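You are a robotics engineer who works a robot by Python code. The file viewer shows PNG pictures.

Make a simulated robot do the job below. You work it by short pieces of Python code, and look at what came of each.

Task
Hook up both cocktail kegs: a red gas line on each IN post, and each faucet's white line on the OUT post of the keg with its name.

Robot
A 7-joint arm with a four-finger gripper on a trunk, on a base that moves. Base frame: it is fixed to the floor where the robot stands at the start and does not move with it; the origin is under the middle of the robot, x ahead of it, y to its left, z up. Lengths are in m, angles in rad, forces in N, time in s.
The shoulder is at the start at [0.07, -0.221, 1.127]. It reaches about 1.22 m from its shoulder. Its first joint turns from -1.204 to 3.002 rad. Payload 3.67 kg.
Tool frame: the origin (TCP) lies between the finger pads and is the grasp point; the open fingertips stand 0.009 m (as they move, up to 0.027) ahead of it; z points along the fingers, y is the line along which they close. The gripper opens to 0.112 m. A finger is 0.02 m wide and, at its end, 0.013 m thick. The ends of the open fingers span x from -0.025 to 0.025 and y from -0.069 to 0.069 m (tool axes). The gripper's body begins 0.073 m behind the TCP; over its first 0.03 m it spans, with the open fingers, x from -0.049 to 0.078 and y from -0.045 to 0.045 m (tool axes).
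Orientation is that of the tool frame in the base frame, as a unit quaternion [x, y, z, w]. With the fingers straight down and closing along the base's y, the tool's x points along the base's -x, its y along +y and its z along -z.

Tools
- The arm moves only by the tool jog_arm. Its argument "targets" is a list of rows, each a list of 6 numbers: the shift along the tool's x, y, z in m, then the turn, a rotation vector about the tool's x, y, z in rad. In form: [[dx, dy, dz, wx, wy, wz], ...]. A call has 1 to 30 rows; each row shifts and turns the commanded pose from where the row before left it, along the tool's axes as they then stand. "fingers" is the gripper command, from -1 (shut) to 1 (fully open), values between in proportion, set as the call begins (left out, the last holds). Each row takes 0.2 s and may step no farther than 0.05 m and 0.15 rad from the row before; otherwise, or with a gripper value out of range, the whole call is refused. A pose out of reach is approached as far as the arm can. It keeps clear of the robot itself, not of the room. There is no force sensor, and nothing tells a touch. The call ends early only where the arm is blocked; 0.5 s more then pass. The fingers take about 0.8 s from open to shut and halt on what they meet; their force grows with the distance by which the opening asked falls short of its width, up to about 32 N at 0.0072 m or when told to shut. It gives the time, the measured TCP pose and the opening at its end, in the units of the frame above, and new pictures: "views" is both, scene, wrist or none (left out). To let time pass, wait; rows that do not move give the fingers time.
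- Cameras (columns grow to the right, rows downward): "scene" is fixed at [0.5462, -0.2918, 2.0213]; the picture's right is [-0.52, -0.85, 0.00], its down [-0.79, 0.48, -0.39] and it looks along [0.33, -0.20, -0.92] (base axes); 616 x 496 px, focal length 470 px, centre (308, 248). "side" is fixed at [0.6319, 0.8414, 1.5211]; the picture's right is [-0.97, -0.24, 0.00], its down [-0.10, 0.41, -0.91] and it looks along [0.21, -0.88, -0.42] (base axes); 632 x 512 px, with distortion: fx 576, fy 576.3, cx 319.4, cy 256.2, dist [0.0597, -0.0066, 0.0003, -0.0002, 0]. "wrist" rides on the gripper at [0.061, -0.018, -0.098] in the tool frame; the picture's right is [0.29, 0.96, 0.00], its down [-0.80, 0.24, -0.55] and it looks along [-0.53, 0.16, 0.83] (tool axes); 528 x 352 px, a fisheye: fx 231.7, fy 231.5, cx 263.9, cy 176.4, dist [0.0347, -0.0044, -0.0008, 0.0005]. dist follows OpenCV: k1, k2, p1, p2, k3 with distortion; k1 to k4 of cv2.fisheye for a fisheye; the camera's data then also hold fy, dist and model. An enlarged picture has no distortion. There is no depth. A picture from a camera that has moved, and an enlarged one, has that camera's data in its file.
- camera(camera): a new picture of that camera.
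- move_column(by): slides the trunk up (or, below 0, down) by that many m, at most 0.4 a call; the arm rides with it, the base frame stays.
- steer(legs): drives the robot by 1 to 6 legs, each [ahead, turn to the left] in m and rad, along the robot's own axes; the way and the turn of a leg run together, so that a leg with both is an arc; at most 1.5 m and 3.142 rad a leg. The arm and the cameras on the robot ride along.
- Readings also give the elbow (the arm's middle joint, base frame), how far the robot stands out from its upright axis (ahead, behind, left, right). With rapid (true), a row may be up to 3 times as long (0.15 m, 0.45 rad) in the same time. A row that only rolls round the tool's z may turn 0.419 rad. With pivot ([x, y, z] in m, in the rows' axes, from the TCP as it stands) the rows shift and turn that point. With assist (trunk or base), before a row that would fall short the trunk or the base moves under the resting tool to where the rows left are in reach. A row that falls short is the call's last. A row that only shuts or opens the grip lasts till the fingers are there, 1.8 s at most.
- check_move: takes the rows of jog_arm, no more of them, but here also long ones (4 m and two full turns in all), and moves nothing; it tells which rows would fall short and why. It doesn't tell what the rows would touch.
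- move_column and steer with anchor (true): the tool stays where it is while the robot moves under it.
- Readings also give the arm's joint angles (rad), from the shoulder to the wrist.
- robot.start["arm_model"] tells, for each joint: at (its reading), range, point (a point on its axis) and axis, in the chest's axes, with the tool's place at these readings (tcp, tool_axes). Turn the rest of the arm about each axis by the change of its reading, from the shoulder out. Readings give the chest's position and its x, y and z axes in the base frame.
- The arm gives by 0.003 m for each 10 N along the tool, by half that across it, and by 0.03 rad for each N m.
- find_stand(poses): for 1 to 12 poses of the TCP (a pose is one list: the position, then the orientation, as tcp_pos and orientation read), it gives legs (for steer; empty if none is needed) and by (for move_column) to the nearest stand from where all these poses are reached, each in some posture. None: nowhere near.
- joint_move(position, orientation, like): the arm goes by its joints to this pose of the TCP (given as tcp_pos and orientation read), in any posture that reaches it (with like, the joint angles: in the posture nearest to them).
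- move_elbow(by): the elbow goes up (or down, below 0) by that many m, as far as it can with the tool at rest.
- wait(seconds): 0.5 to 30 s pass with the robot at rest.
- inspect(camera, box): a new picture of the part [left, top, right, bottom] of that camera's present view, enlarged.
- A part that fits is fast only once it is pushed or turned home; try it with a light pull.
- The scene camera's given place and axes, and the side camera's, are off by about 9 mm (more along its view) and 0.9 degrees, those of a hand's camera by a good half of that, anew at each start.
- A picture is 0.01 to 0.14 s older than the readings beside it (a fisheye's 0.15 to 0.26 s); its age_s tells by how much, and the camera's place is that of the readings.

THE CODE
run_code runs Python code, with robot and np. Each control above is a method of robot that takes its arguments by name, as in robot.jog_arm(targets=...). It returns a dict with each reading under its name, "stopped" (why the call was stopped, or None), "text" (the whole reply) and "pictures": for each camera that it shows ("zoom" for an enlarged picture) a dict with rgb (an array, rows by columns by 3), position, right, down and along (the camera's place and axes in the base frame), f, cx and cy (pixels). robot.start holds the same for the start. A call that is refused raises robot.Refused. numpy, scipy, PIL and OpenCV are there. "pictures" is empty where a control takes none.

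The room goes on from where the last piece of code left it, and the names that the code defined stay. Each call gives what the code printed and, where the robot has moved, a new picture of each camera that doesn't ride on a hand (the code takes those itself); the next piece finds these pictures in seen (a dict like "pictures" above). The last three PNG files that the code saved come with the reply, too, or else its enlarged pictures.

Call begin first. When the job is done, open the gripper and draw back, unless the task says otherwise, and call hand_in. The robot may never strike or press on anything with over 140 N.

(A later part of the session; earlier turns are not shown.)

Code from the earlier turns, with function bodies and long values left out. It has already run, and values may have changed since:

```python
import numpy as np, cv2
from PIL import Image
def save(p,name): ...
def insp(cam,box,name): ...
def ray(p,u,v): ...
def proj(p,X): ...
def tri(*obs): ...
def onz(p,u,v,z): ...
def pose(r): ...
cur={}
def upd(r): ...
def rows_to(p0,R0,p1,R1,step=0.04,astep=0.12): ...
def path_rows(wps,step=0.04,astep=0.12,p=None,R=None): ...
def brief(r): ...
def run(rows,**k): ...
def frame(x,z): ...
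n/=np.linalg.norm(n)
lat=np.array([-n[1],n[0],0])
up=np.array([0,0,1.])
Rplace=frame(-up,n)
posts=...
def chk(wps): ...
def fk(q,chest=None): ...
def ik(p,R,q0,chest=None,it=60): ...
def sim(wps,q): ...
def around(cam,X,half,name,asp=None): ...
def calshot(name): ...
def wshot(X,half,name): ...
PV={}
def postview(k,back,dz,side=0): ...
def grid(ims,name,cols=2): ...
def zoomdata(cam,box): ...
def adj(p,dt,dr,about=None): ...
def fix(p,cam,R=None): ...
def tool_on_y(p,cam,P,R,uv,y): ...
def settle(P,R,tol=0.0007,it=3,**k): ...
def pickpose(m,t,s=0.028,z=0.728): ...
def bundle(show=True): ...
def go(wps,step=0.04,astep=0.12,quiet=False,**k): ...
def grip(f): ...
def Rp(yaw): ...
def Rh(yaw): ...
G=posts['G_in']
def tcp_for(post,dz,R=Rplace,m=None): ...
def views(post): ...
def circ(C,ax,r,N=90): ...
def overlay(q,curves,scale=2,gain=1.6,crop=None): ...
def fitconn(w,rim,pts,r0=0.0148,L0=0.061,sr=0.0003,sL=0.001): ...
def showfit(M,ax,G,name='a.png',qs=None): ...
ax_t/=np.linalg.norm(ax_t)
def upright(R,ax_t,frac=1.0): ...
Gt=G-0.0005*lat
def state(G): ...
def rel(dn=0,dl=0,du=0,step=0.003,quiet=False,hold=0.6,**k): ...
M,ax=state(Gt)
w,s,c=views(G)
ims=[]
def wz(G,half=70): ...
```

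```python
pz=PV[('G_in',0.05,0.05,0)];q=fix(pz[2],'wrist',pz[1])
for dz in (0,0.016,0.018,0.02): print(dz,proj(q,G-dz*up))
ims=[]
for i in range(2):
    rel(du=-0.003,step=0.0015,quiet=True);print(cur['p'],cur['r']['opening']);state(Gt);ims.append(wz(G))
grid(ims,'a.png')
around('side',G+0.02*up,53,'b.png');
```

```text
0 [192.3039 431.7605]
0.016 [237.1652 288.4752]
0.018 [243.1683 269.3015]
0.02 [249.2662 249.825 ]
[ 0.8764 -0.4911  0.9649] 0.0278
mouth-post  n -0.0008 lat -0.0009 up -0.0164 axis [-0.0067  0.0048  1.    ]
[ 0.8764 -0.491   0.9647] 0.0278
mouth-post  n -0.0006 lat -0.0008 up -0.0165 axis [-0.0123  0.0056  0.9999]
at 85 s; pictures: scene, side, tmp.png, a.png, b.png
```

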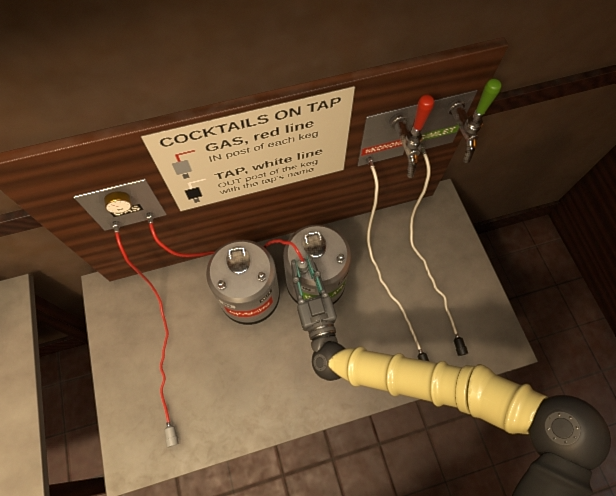

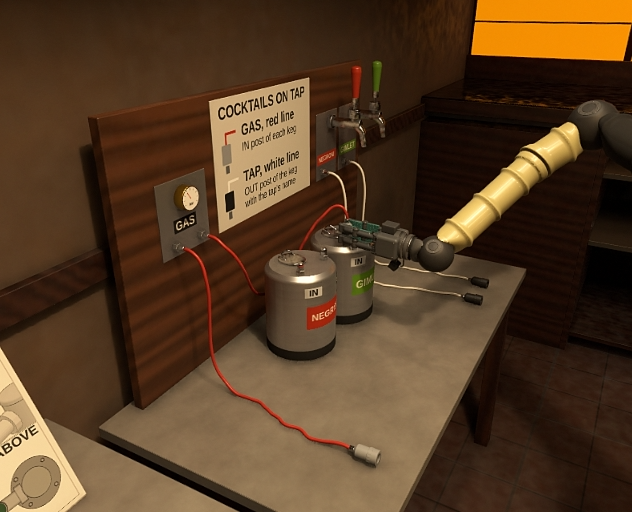

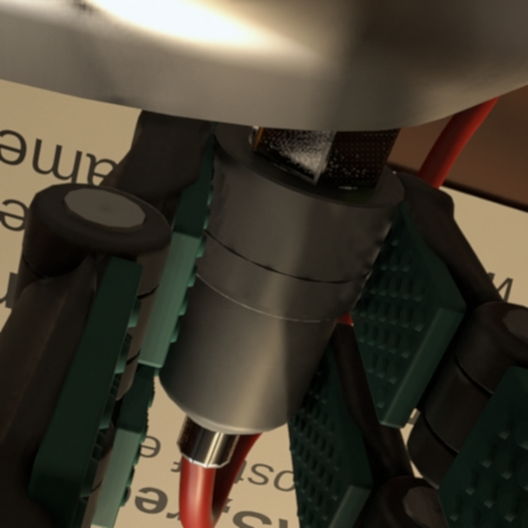

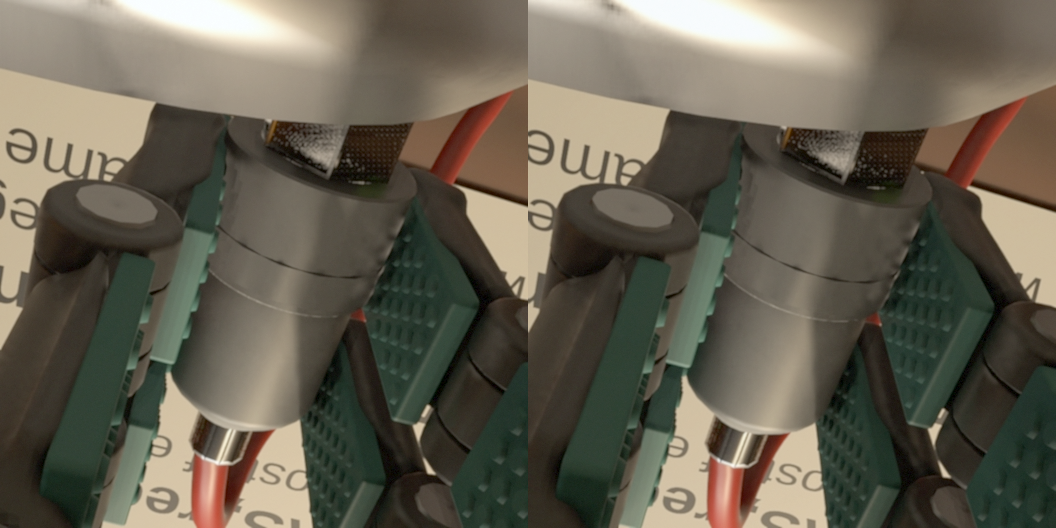

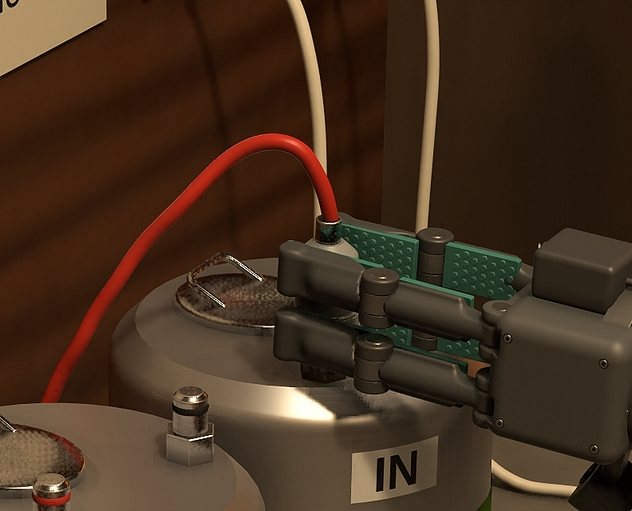

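```python
ims=[]
for d in (0.006,0.004,0.002,0.002):
    rel(du=d,step=0.002,quiet=True);print(d,cur['p'],cur['r']['opening']);state(Gt);ims.append(wz(G))
grid(ims,'a.png')
around('side',G+0.02*up,53,'b.png');
```

```text
0.006 [ 0.8765 -0.4911  0.9648] 0.0278
mouth-post  n -0.0007 lat -0.0009 up -0.0165 axis [-0.0055  0.0032  1.    ]
0.004 [ 0.8766 -0.4912  0.9648] 0.0278
mouth-post  n -0.0007 lat -0.0009 up -0.0166 axis [-0.0015  0.0012  1.    ]
0.002 [ 0.8767 -0.4912  0.9649] 0.0278
mouth-post  n -0.0008 lat -0.0009 up -0.0166 axis [0.0055 0.0003 1.    ]
0.002 [ 0.8768 -0.4913  0.965 ] 0.0278
mouth-post  n -0.0008 lat -0.0010 up -0.0165 axis [ 0.0095 -0.0017  1.    ]
at 90 s; pictures: scene, side, tmp.png, a.png, b.png
```

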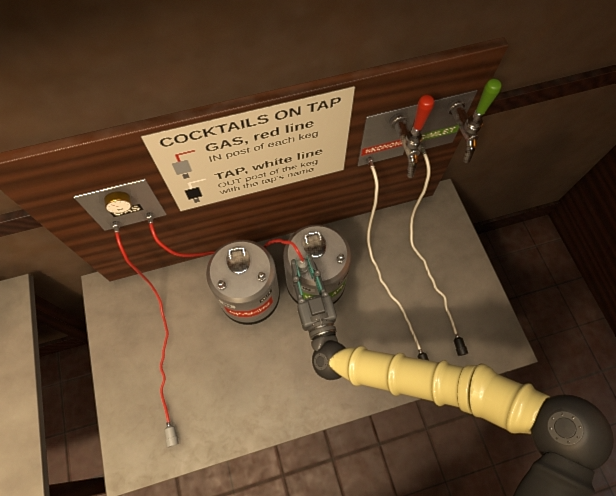

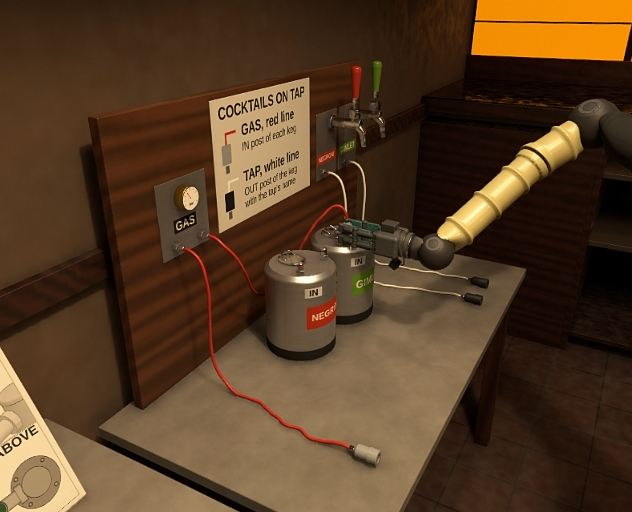

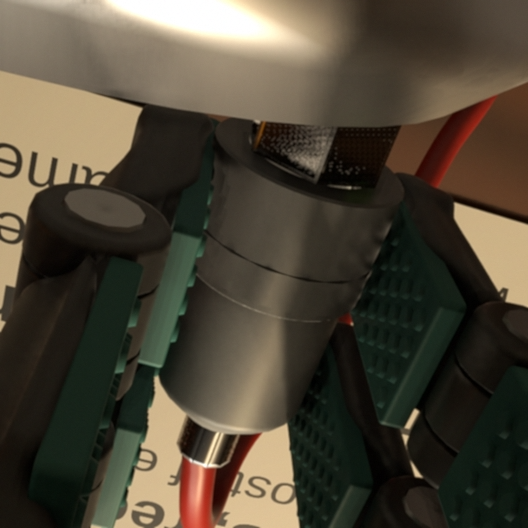

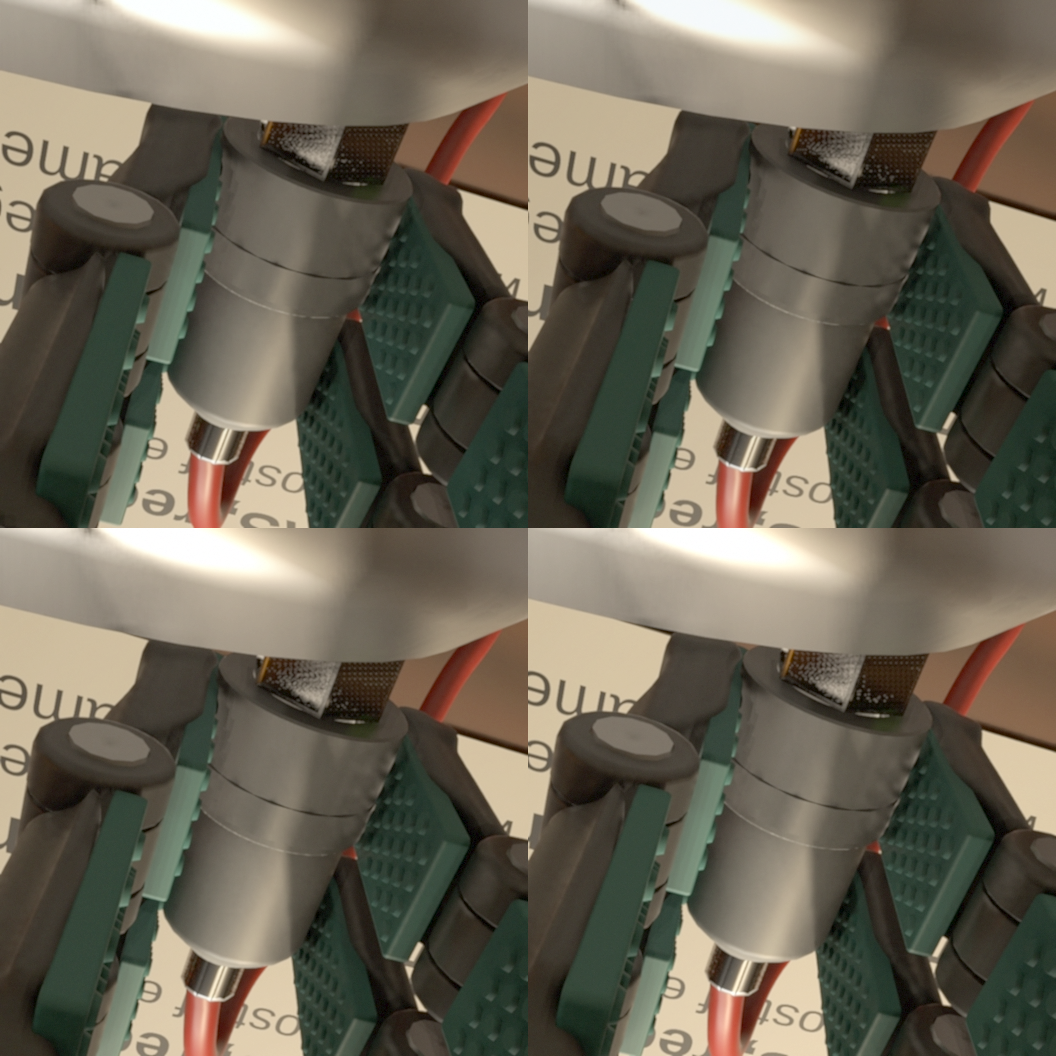

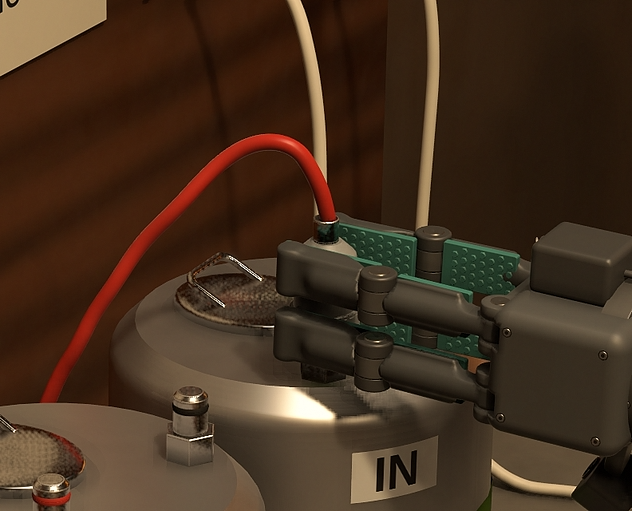

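```python
rel(du=-0.003,step=0.002)
grip(0.05)
rel(dn=-0.07,du=0.01,step=0.012)
w,s,c=views(G-0.01*up)
```

```text
t 90.9 tcp [ 0.8767 -0.4913  0.9649] q [ 0.096  0.691 -0.098  0.71 ] open 0.0278 stopped None
   joints [2.035, 1.038, 0.6, 1.874, -0.316, 1.105, -0.869] elbow [0.3357, -0.6577, 1.2284]
opening 0.0586
t 94.5 tcp [ 0.8105 -0.4708  0.9745] q [ 0.096  0.69  -0.097  0.711] open 0.0586 stopped None
   joints [2.112, 1.131, 0.562, 2.054, -0.323, 1.185, -0.953] elbow [0.2909, -0.6844, 1.2221]
at 94 s; pictures: scene, side, a.png, b.png, c.png
```

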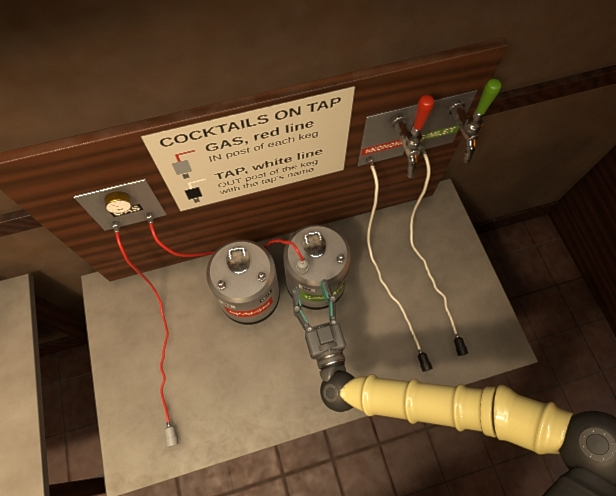

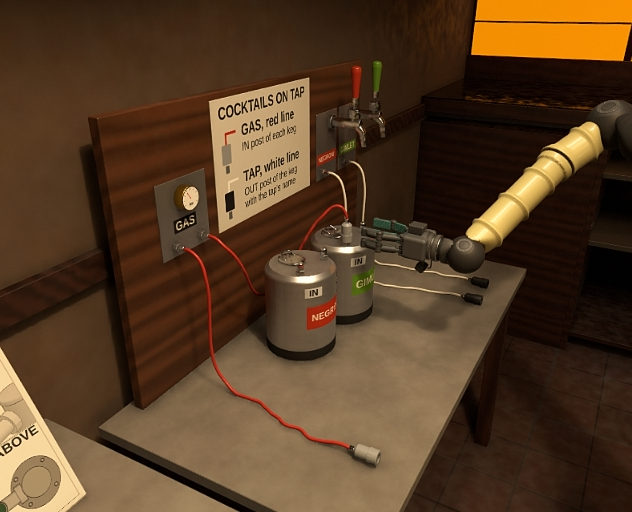

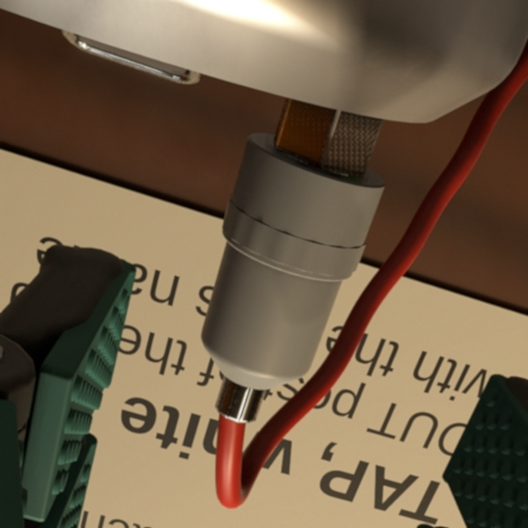

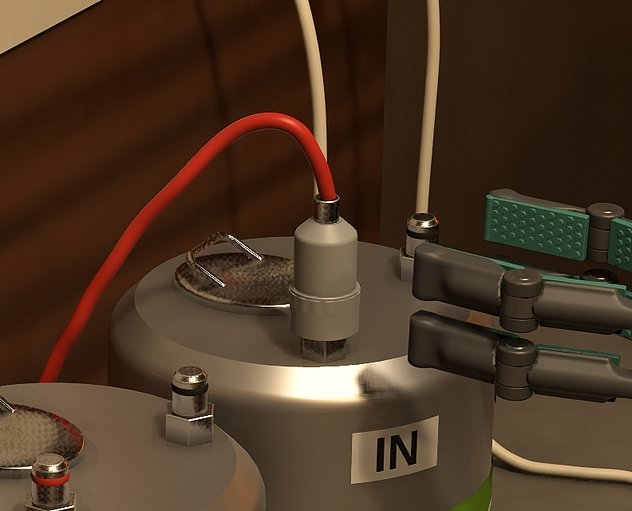

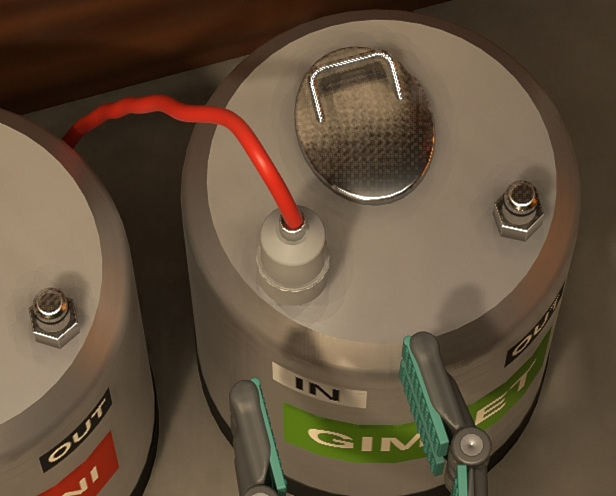

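```python
go([([0.76,-0.46,1.10],Rplace)],step=0.03)
r=upd(robot.move_elbow(by=0.25));brief(r)
upd(robot.wait(seconds=0.5))
pw=fix(insp('scene',[395,315,495,390],'a.png'),'scene')
ps=fix(insp('side',[420,250,526,336],'b.png'),'side')
```

```text
t 96.6 tcp [ 0.7584 -0.4631  1.1019] q [ 0.097  0.701 -0.097  0.7  ] open 0.0586 stopped None
   joints [2.421, 1.29, 0.56, 2.225, -0.079, 1.107, -1.269] elbow [0.2015, -0.7162, 1.2297]
t 99.0 tcp [ 0.7581 -0.4606  1.1009] q [ 0.094  0.7   -0.095  0.701] open 0.0586 stopped None
   joints [2.693, 0.67, -0.066, 2.225, -0.119, 1.175, -0.517] elbow [0.2765, -0.5477, 1.4766]
at 100 s; pictures: scene, side, a.png, b.png
```

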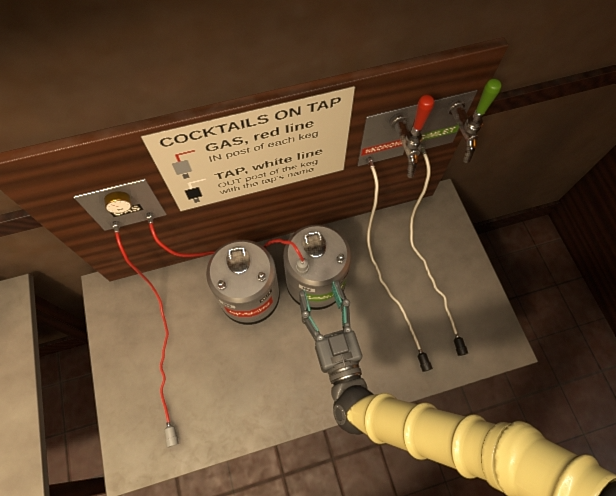

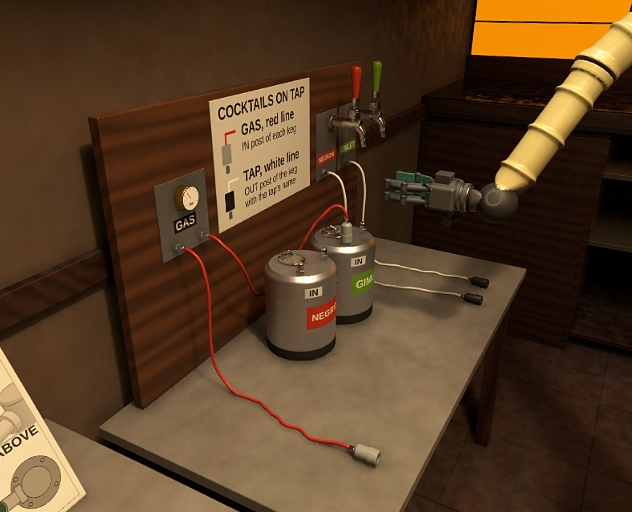

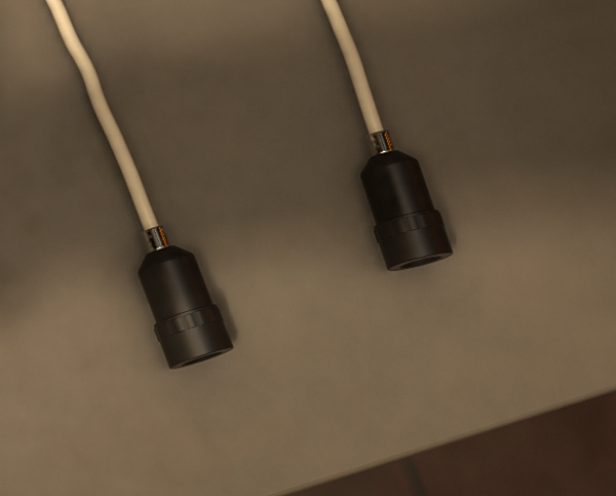

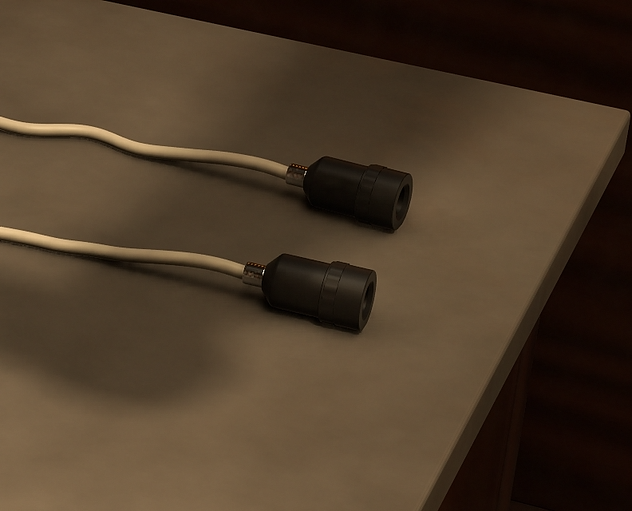

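```python
w1m,e=tri((pw,201,358),(ps,368,301));print(w1m,e)
w1t,e=tri((pw,154,229),(ps,245,273));print(w1t,e)
w2m,e=tri((pw,420,261),(ps,403,202));print(w2m,e)
w2t,e=tri((pw,380,133),(ps,288,175));print(w2t,e)
Pg,Rg=pickpose(w1m.copy(),w1t.copy(),z=0.7285);print(Pg,Rg.as_quat(),Rg.apply([-1,0,0]))
def chk2(wps):
    rows=path_rows(wps,0.05,0.15)
    if len(rows)>30: rows=path_rows(wps,0.15,0.4)
    print(robot.check_move(targets=rows)['text'])
r=upd(robot.move_elbow(by=0.06));brief(r);upd(robot.wait(seconds=0.5))
q=np.array(cur['r']['joint angles'])
for yaw in (-0.27,-0.45,-0.6):
  wps=[([0.72,-0.50,1.08],Rh(yaw)),([0.60,-0.52,1.0],Rp(yaw)),(Pg+0.15*up,Rg),(Pg,Rg)]
  print(yaw);chk2(wps);sim(wps,q)
```

```text
[ 0.5288 -0.6732  0.7151] [0.0011, 0.0011]
[ 0.5862 -0.6903  0.7136] [0.0005, 0.0005]
[ 0.5109 -0.783   0.7155] [0.0014, 0.0014]
[ 0.5669 -0.8054  0.7128] [0.0005, 0.0005]
[ 0.5557 -0.6812  0.7285] [ 0.1448  0.9895 -0.     -0.    ] [ 0.9581 -0.2866  0.    ]
t 101.1 tcp [ 0.7582 -0.4639  1.1015] q [ 0.096  0.701 -0.096  0.7  ] open 0.0586 stopped None
   joints [2.635, 0.335, -0.237, 2.225, -0.108, 1.216, -0.129] elbow [0.3383, -0.4007, 1.5379]
-0.27
every row is in reach
[ 0.72 -0.5   1.08] [ 2.64  0.4  -0.32  2.27 -0.22  1.27 -0.11] 0.0 elbow [ 0.33 -0.44  1.53] wrist [ 0.51 -0.44  1.08]
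[ 0.6  -0.52  1.  ] [ 2.76  0.34 -0.39  1.97 -0.23 -0.7  -0.04] 0.0 elbow [ 0.28 -0.41  1.56] wrist [ 0.6  -0.52  1.22]
[ 0.5557 -0.6812  0.8785] [ 2.64  0.6  -0.53  1.83 -0.33 -0.59 -0.2 ] 0.0 elbow [ 0.3  -0.53  1.48] wrist [ 0.56 -0.68  1.1 ]
[ 0.5557 -0.6812  0.7285] [ 2.36  0.7  -0.42  1.77 -0.35 -0.4  -0.18] 0.0 elbow [ 0.37 -0.57  1.38] wrist [ 0.56 -0.68  0.95]
-0.45
every row is in reach
[ 0.72 -0.5   1.08] [ 2.61  0.34 -0.26  2.27  0.05  1.32 -0.16] 0.0 elbow [ 0.35 -0.4   1.53] wrist [ 0.52 -0.4   1.08]
[ 0.6  -0.52  1.  ] [ 2.66  0.15 -0.52  1.97  0.18 -0.7  -0.22] 0.0 elbow [ 0.33 -0.32  1.57] wrist [ 0.6  -0.52  1.22]
[ 0.5557 -0.6812  0.8785] [ 2.54  0.47 -0.61  1.83  0.03 -0.57 -0.49] 0.0 elbow [ 0.35 -0.48  1.48] wrist [ 0.56 -0.68  1.1 ]
[ 0.5557 -0.6812  0.7285] [ 2.3   0.6  -0.48  1.77  0.04 -0.38 -0.5 ] 0.0 elbow [ 0.4  -0.53  1.38] wrist [ 0.56 -0.68  0.95]
-0.6
every row is in reach
[ 0.72 -0.5   1.08] [ 2.58  0.29 -0.21  2.26  0.28  1.34 -0.2 ] 0.0 elbow [ 0.36 -0.38  1.53] wrist [ 0.54 -0.37  1.08]
[ 0.6  -0.52  1.  ] [ 2.55 -0.02 -0.66  1.97  0.53 -0.77 -0.37] 0.0 elbow [ 0.38 -0.24  1.54] wrist [ 0.6  -0.52  1.22]
[ 0.5557 -0.6812  0.8785] [ 2.45  0.36 -0.7   1.83  0.36 -0.6  -0.76] 0.0 elbow [ 0.4  -0.43  1.48] wrist [ 0.56 -0.68  1.1 ]
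[ 0.5557 -0.6812  0.7285] [ 2.24  0.51 -0.55  1.77  0.4  -0.41 -0.79] 0.0 elbow [ 0.44 -0.49  1.38] wrist [ 0.56 -0.68  0.95]
at 102 s; pictures: scene, side
```

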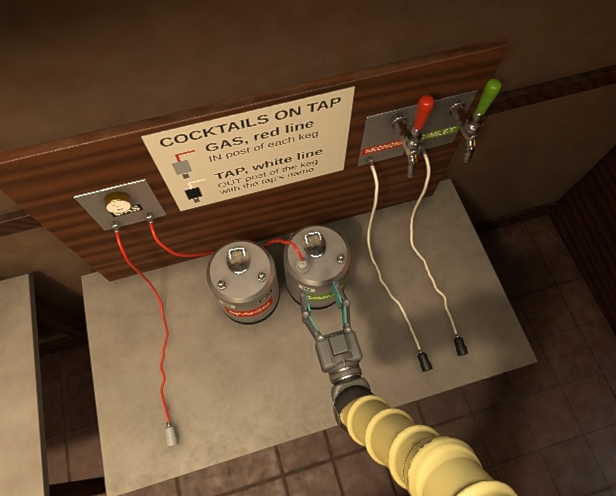

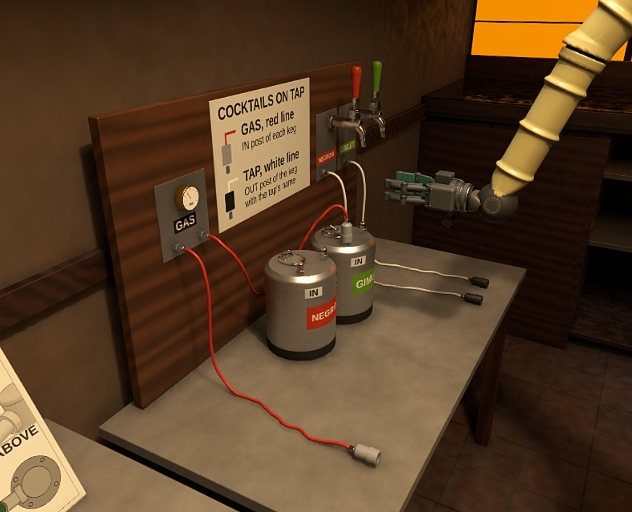

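```python
yaw=-0.4
go([([0.72,-0.50,1.08],Rh(yaw)),([0.60,-0.52,1.0],Rp(yaw)),(Pg+0.15*up,Rg)],fingers=0.1)
go([(Pg+0.035*up,Rg)],step=0.02)
def pickview(m,t):
    p=around('wrist',(m+t)/2,90,'tmp.png');q=fix(p,'wrist');ax=(t-m)/np.linalg.norm(t-m)
    print(proj(q,m),proj(q,t))
    Image.fromarray(overlay(q,[(circ(m,ax,0.0147,40),(0,255,0)),(circ(t,ax,0.005,16),(0,255,255))],scale=2,gain=2.0)).save('a.png')
    around('side',cur['p'],53,'b.png');return q
q=pickview(w1m,w1t)
```

```text
t 107.6 tcp [ 0.5552 -0.6801  0.877 ] q [0.147 0.989 0.    0.   ] open 0.0615 stopped None
   joints [2.576, 0.511, -0.59, 1.834, -0.086, -0.565, -0.391] elbow [0.3322, -0.4932, 1.4854]
t 110.0 tcp [ 0.5572 -0.6823  0.7612] q [ 0.143  0.99  -0.001  0.   ] open 0.0615 stopped None
   joints [2.382, 0.609, -0.497, 1.789, -0.091, -0.421, -0.394] elbow [0.3802, -0.533, 1.4072]
[316.5582 167.2708] [248.5085 365.6185]
at 110 s; pictures: scene, side, tmp.png, a.png, b.png
```

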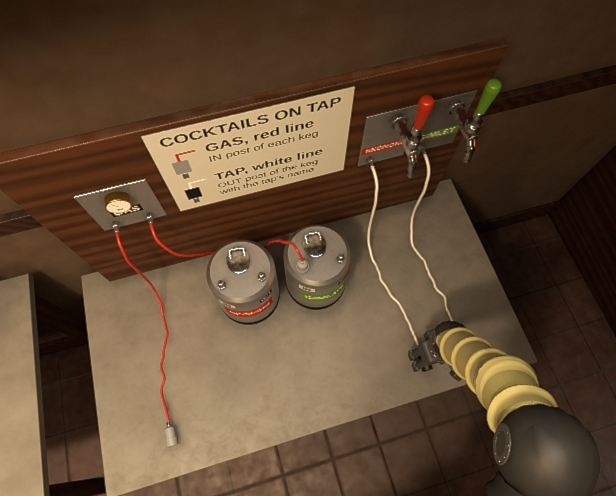

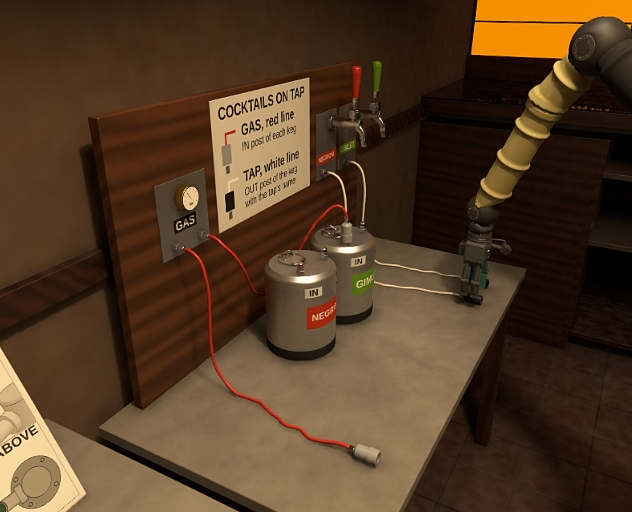

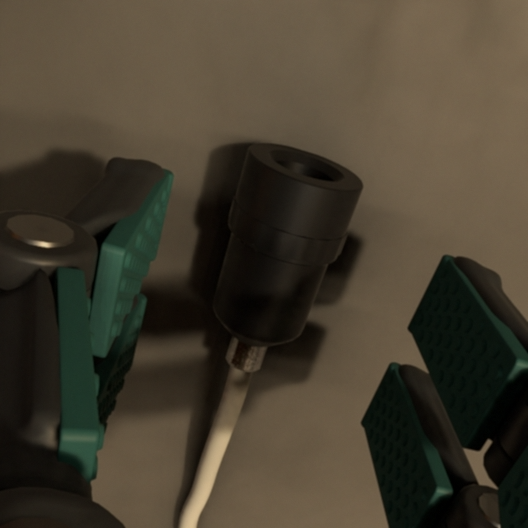

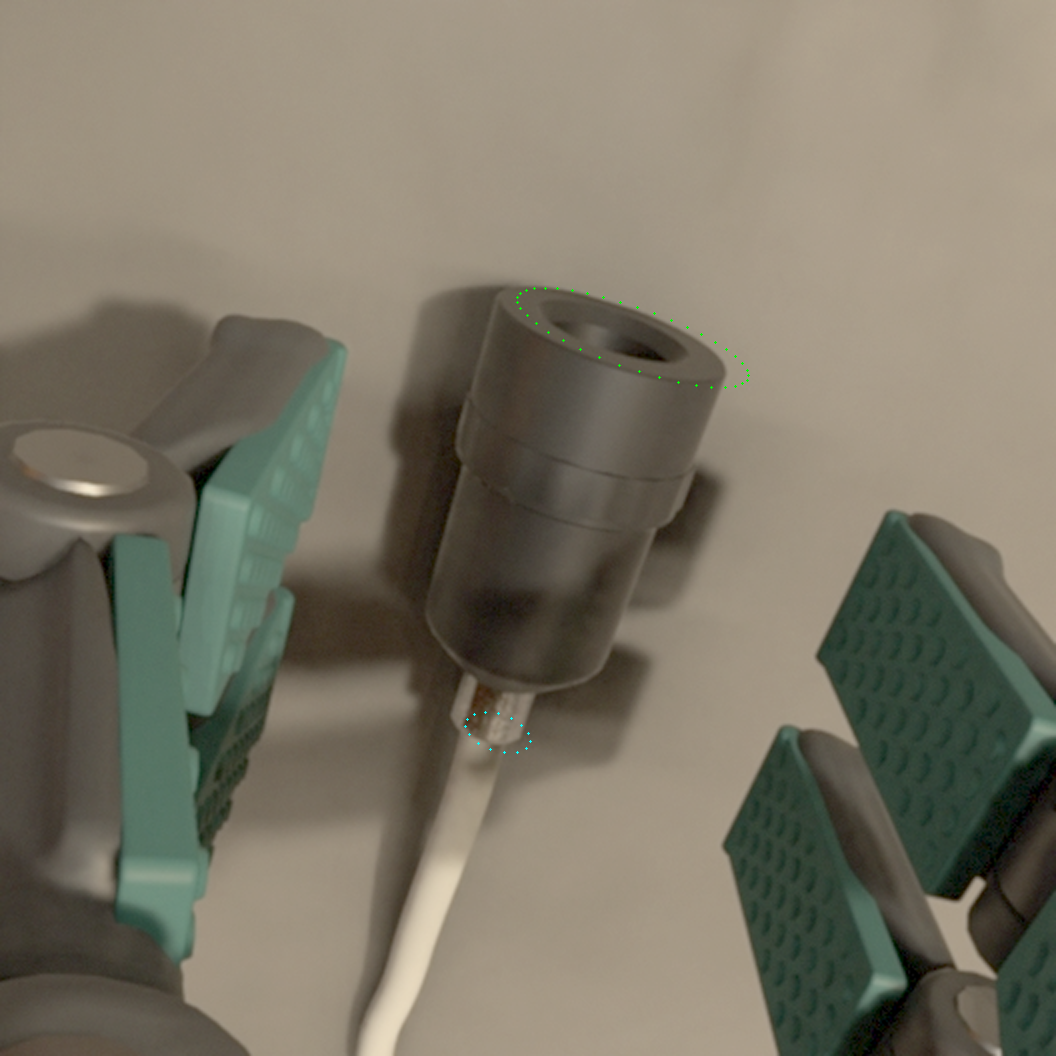

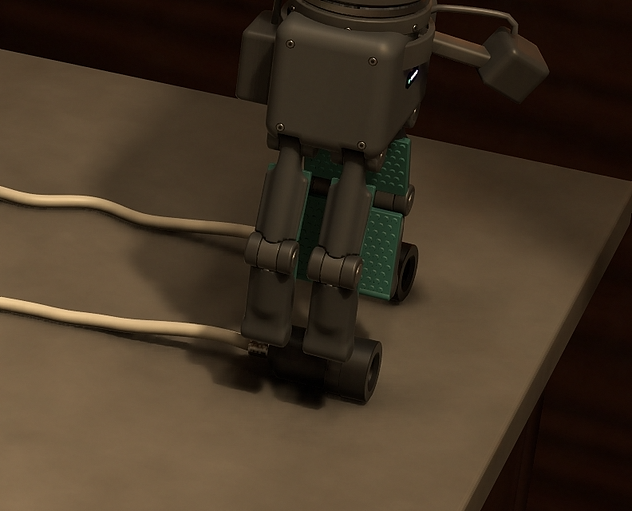

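```python
m=onz(q,612/2,335/2,0.7145);t=onz(q,487/2,728/2,0.7135);print(m,t,np.linalg.norm(m-t))
Pg,Rg=pickpose(m.copy(),t.copy(),z=0.7285);print(Pg,Rg.apply([-1,0,0]))
go([(Pg+0.008*up,Rg)],step=0.008)
go([(Pg,Rg)],step=0.004)
grip(-0.35);grip(-1)
go([(cur['p']+0.04*up,None)],step=0.01)
p=around('wrist',cur['p']+cur['R'].apply([0.01,0,0.014]),90,'tmp.png');Image.fromarray(overlay(p,[],scale=1,gain=2)).save('b.png')
p=around('side',cur['p'],53,'c.png')
```

```text
[ 0.529  -0.6756  0.7145] [ 0.5857 -0.6918  0.7135] 0.05892247720605368
[ 0.556  -0.6833  0.7285] [ 0.9618 -0.2736  0.    ]
t 112.5 tcp [ 0.5546 -0.6809  0.7388] q [0.139 0.99  0.    0.   ] open 0.0615 stopped None
   joints [2.342, 0.628, -0.475, 1.778, -0.096, -0.394, -0.401] elbow [0.386, -0.5435, 1.3899]
t 114.1 tcp [ 0.556  -0.6852  0.7276] q [0.139 0.99  0.    0.   ] open 0.0615 stopped None
   joints [2.318, 0.641, -0.463, 1.759, -0.096, -0.391, -0.403] elbow [0.3927, -0.5433, 1.3812]
opening 0.0364
opening 0.0279
t 118.8 tcp [ 0.5556 -0.6854  0.7678] q [0.139 0.99  0.001 0.   ] open 0.0279 stopped None
   joints [2.396, 0.609, -0.504, 1.787, -0.098, -0.435, -0.403] elbow [0.3742, -0.5332, 1.4107]
at 119 s; pictures: scene, side, tmp.png, b.png, c.png
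```

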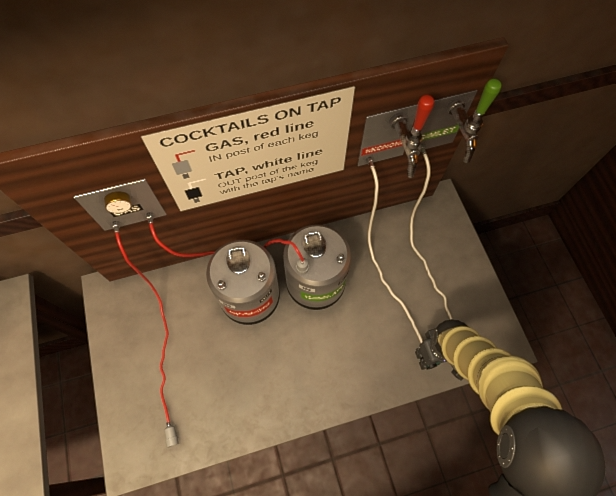

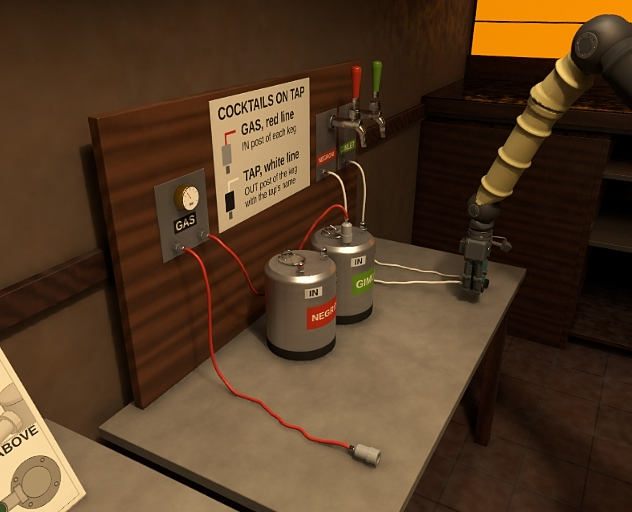

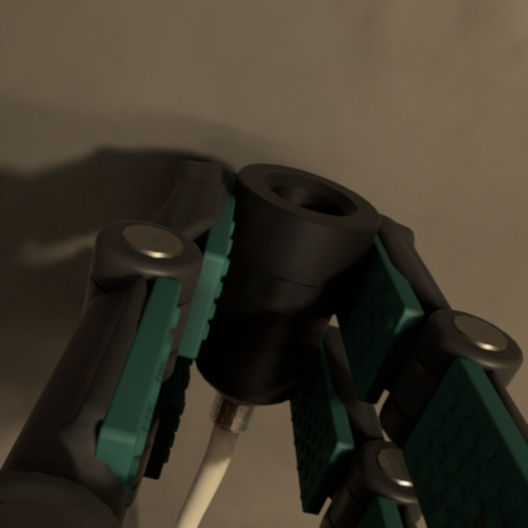

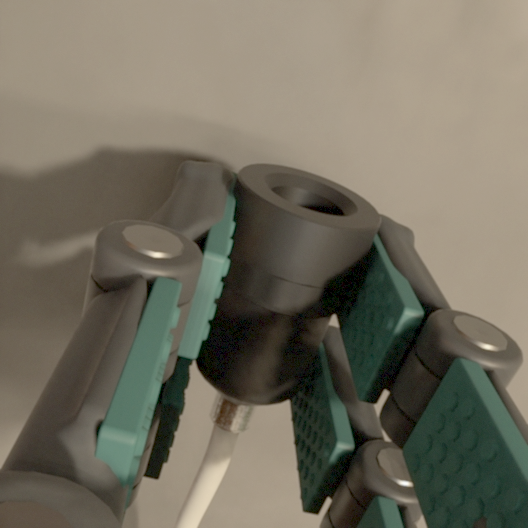

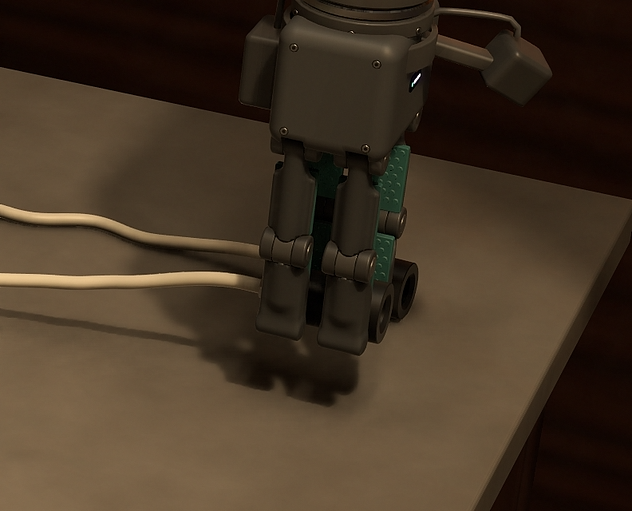

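```python
yaw=-0.45
wps=[([0.58,-0.62,1.0],Rp(yaw)),([0.68,-0.58,1.15],Rh(yaw)),([0.69,-0.56,1.32],Rh(yaw))]
chk2(wps)
go(wps,step=0.03,astep=0.1)
```

```text
every row is in reach
t 127.5 tcp [ 0.6879 -0.5572  1.3204] q [ 0.155  0.69  -0.157  0.69 ] open 0.0279 stopped None
   joints [2.873, -0.122, -0.663, 2.201, -0.237, 0.834, 0.421] elbow [0.2357, -0.18, 1.6192]
at 127 s; pictures: scene, side
```

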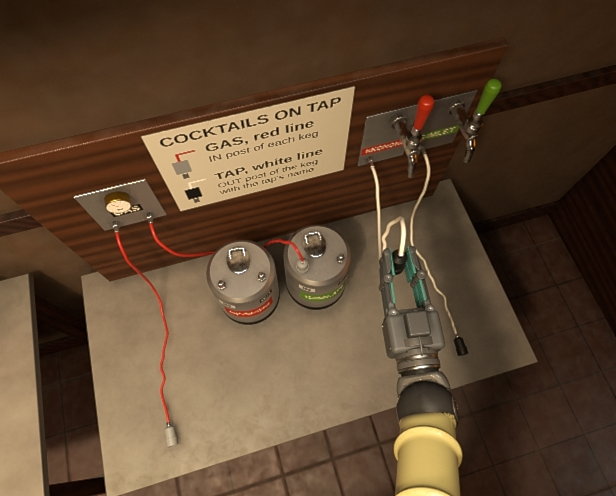

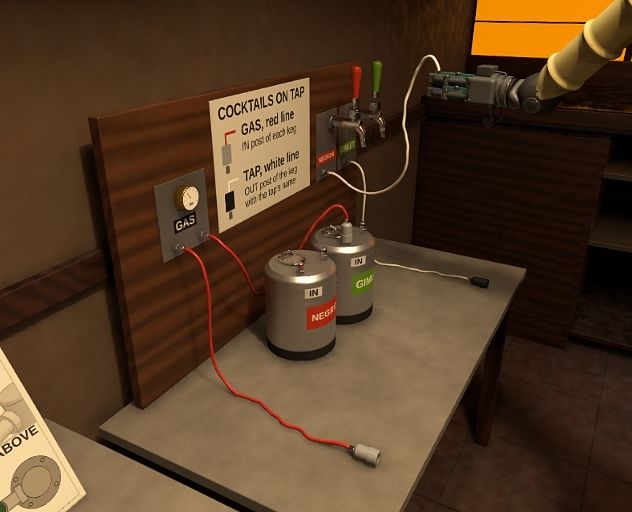

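```python
G=posts['N_out']
wps=[([0.84,-0.39,1.33],Rplace),(G+0.07*n+0.33*up,Rplace),(G+0.07*n+0.14*up,Rplace)]
chk2(wps);go(wps,step=0.025)
insp('scene',[180,140,430,340],'a.png');insp('side',[210,120,440,306],'b.png');
```

```text
every row is in reach
t 134.2 tcp [ 0.9969 -0.4186  1.094 ] q [ 0.097  0.7   -0.096  0.701] open 0.0279 stopped None
   joints [2.248, -0.148, -0.424, 1.667, 0.127, 0.885, 0.34] elbow [0.4927, -0.1583, 1.4244]
at 134 s; pictures: scene, side, a.png, b.png
```

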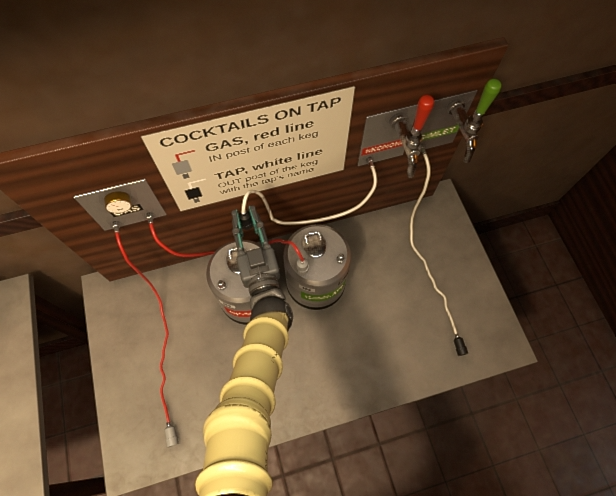

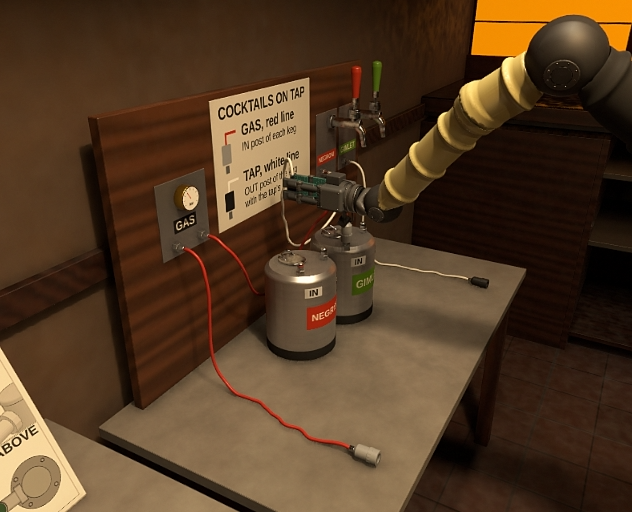

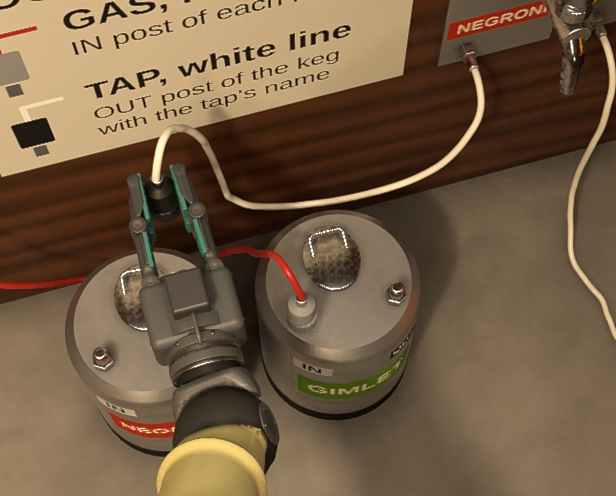

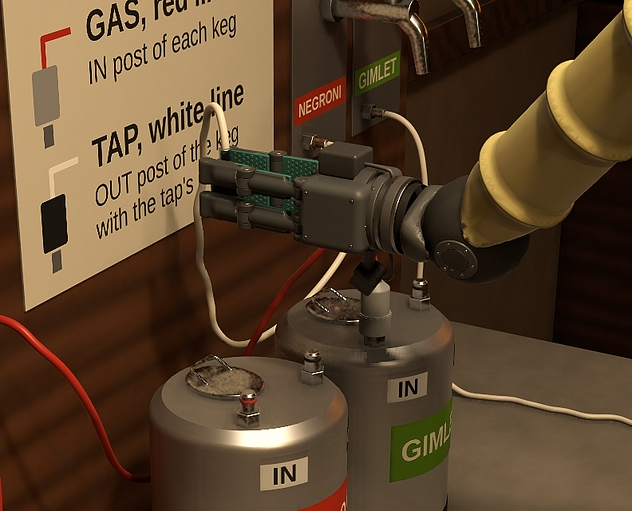

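```python
mouth_t=np.array([0.027,0,0.0125])
Ri=upright(Rplace,ax_t,0.6)
go([(tcp_for(G,0.085,Ri),Ri),(tcp_for(G,0.015,Ri),Ri)],step=0.015)
def views2(G):
    w=fix(around('wrist',cur['p']+cur['R'].apply([0.015,0,0.014]),90,'tmp.png'),'wrist')
    s=fix(around('side',G+0.02*up,53,'b.png'),'side');c=fix(around('scene',G+0.02*up,52,'c.png'),'scene')
    Image.fromarray(overlay(w,[],scale=2,gain=2.0)).save('a.png')
    M=cur['p']+cur['R'].apply(mouth_t)
    for q,k in ((w,2),(s,1),(c,1)): print('post',proj(q,G)*k,'mouth',proj(q,M)*k,'ferrule',k*proj(q,M+0.060*cur['R'].apply(ax_t)))
    return w,s,c
w,s,c=views2(G)
```

```text
t 137.7 tcp [ 0.9134 -0.3952  0.9987] q [ 0.097  0.695 -0.098  0.706] open 0.0279 stopped None
   joints [2.199, -0.14, -0.349, 1.871, 0.185, 1.157, 0.29] elbow [0.5086, -0.1583, 1.4057]
post [652.9889 282.0876] mouth [591.6532 452.8011] ferrule [428.8084 900.783 ]
post [321.2424 313.1536] mouth [322.6671 276.2808] ferrule [321.4223 137.3282]
post [297.5257 265.2825] mouth [294.435  252.7133] ferrule [279.8899 197.356 ]
at 138 s; pictures: scene, side, b.png, c.png, a.png
```

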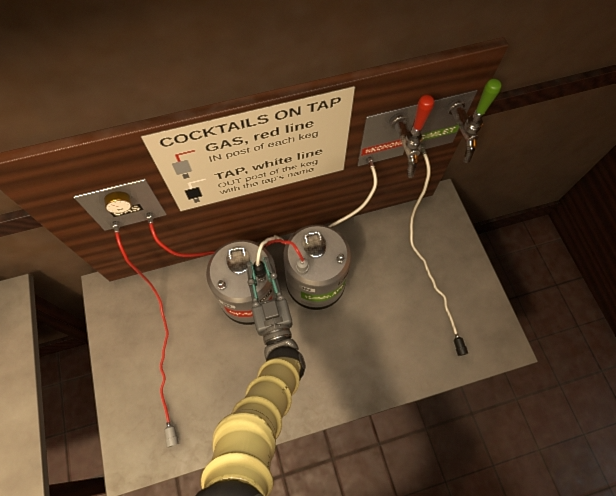

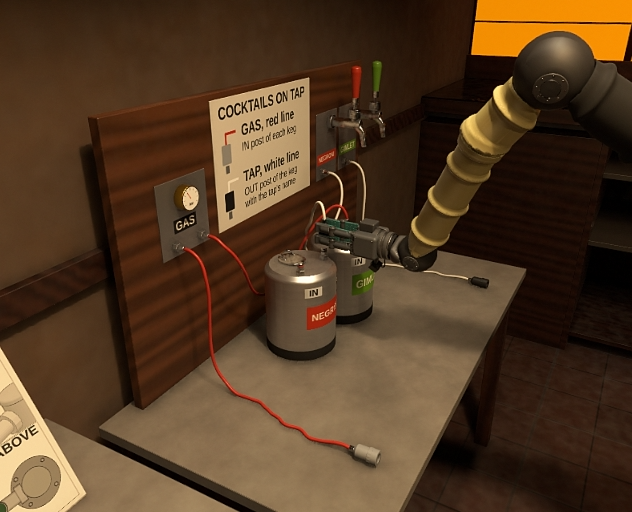

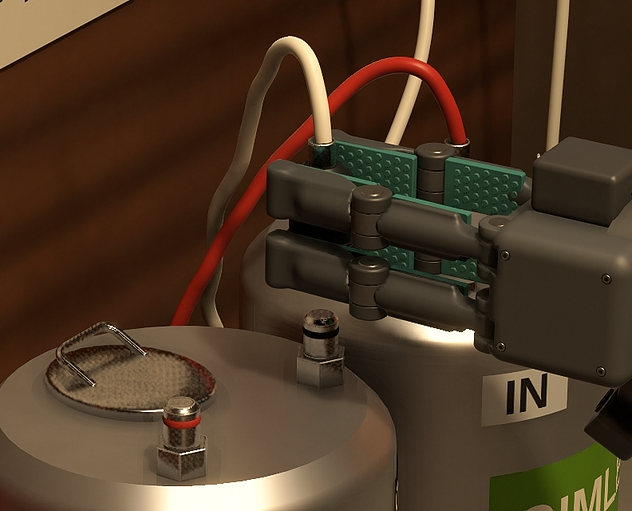

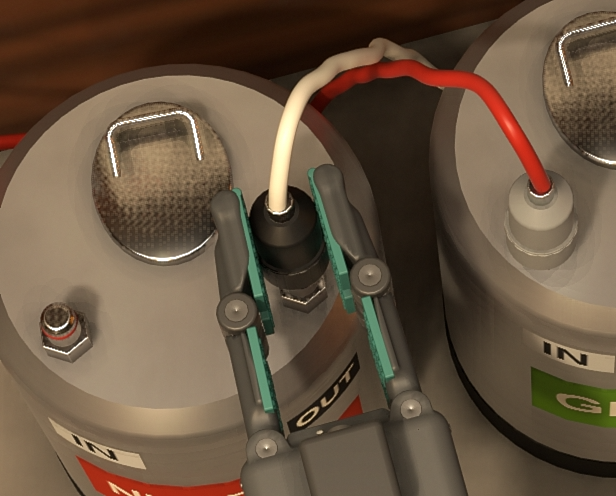

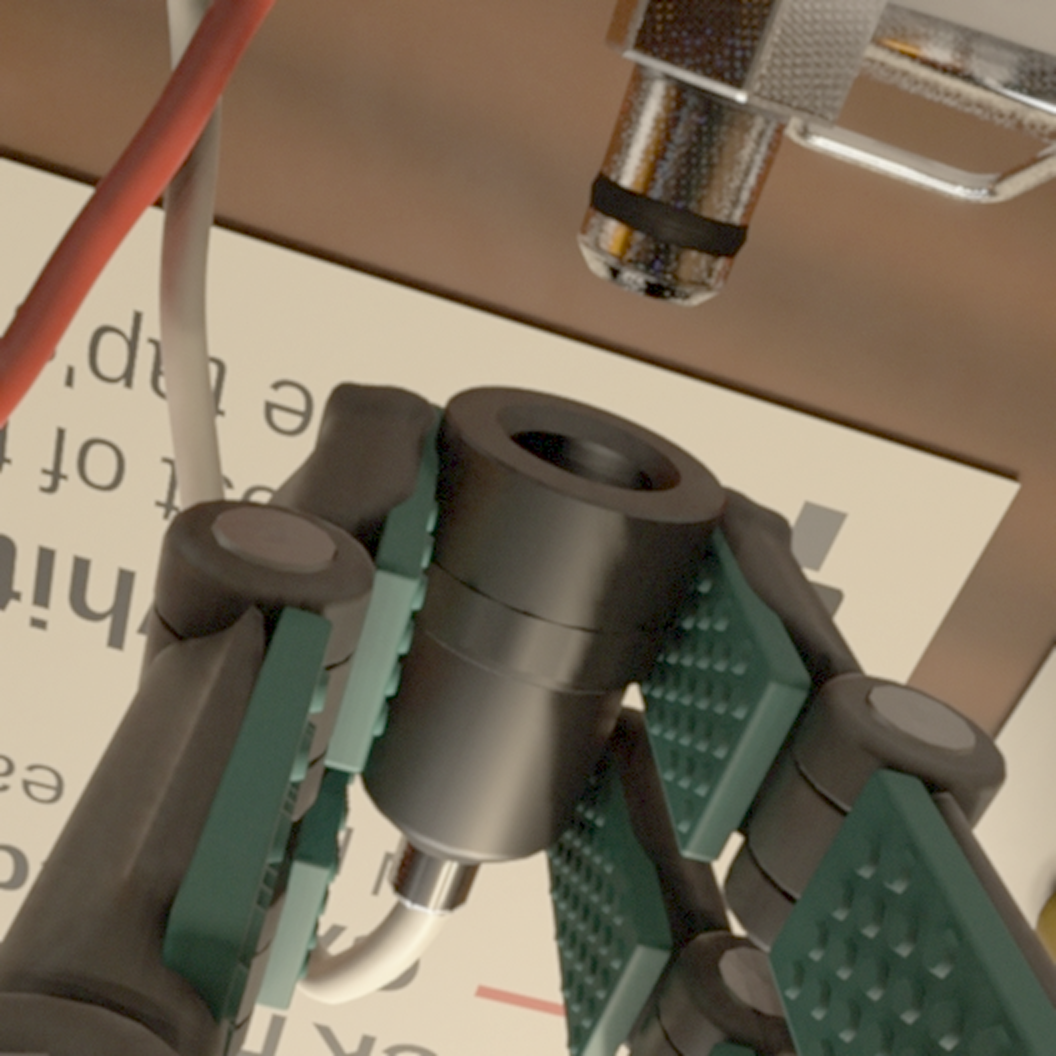

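```python
rim=np.array([(441,418),(460,394),(500,386),(560,393),(620,412),(680,447),(715,480),(724,500),(705,519),(660,522),(600,508),(540,488),(490,462),(455,438)])/2-0.25
x,(M,ax)=fitconn(w,rim,[(w,np.array([427,897])/2,1.5),(s,(321,143),1.5),(c,(280,203),2)],r0=0.0146,L0=0.060)
Gm,e=tri((w,648/2,290/2),(s,321,314));print('post now',Gm,e,'model',G,'mouth',M,'axis',ax,'diff n,lat,up',(Gm-M)@n,(Gm-M)@lat,(Gm-M)[2])
showfit(M,ax,Gm,qs=[w,s])
```

```text
mouth [ 0.0277 -0.0011  0.0109] tilt [0.0154 0.0465] r,L [0.0143 0.0592] cost 10.845858430663133
post now [ 0.9263 -0.3987  0.9557] [0.0006, 0.0006] model [ 0.9264 -0.3988  0.9555] mouth [ 0.924  -0.3993  0.9712] axis [0.0337 0.0057 0.9994] diff n,lat,up 0.002046331766125721 0.001242744171330886 -0.015505271404576582
at 138 s; pictures: a.png
```

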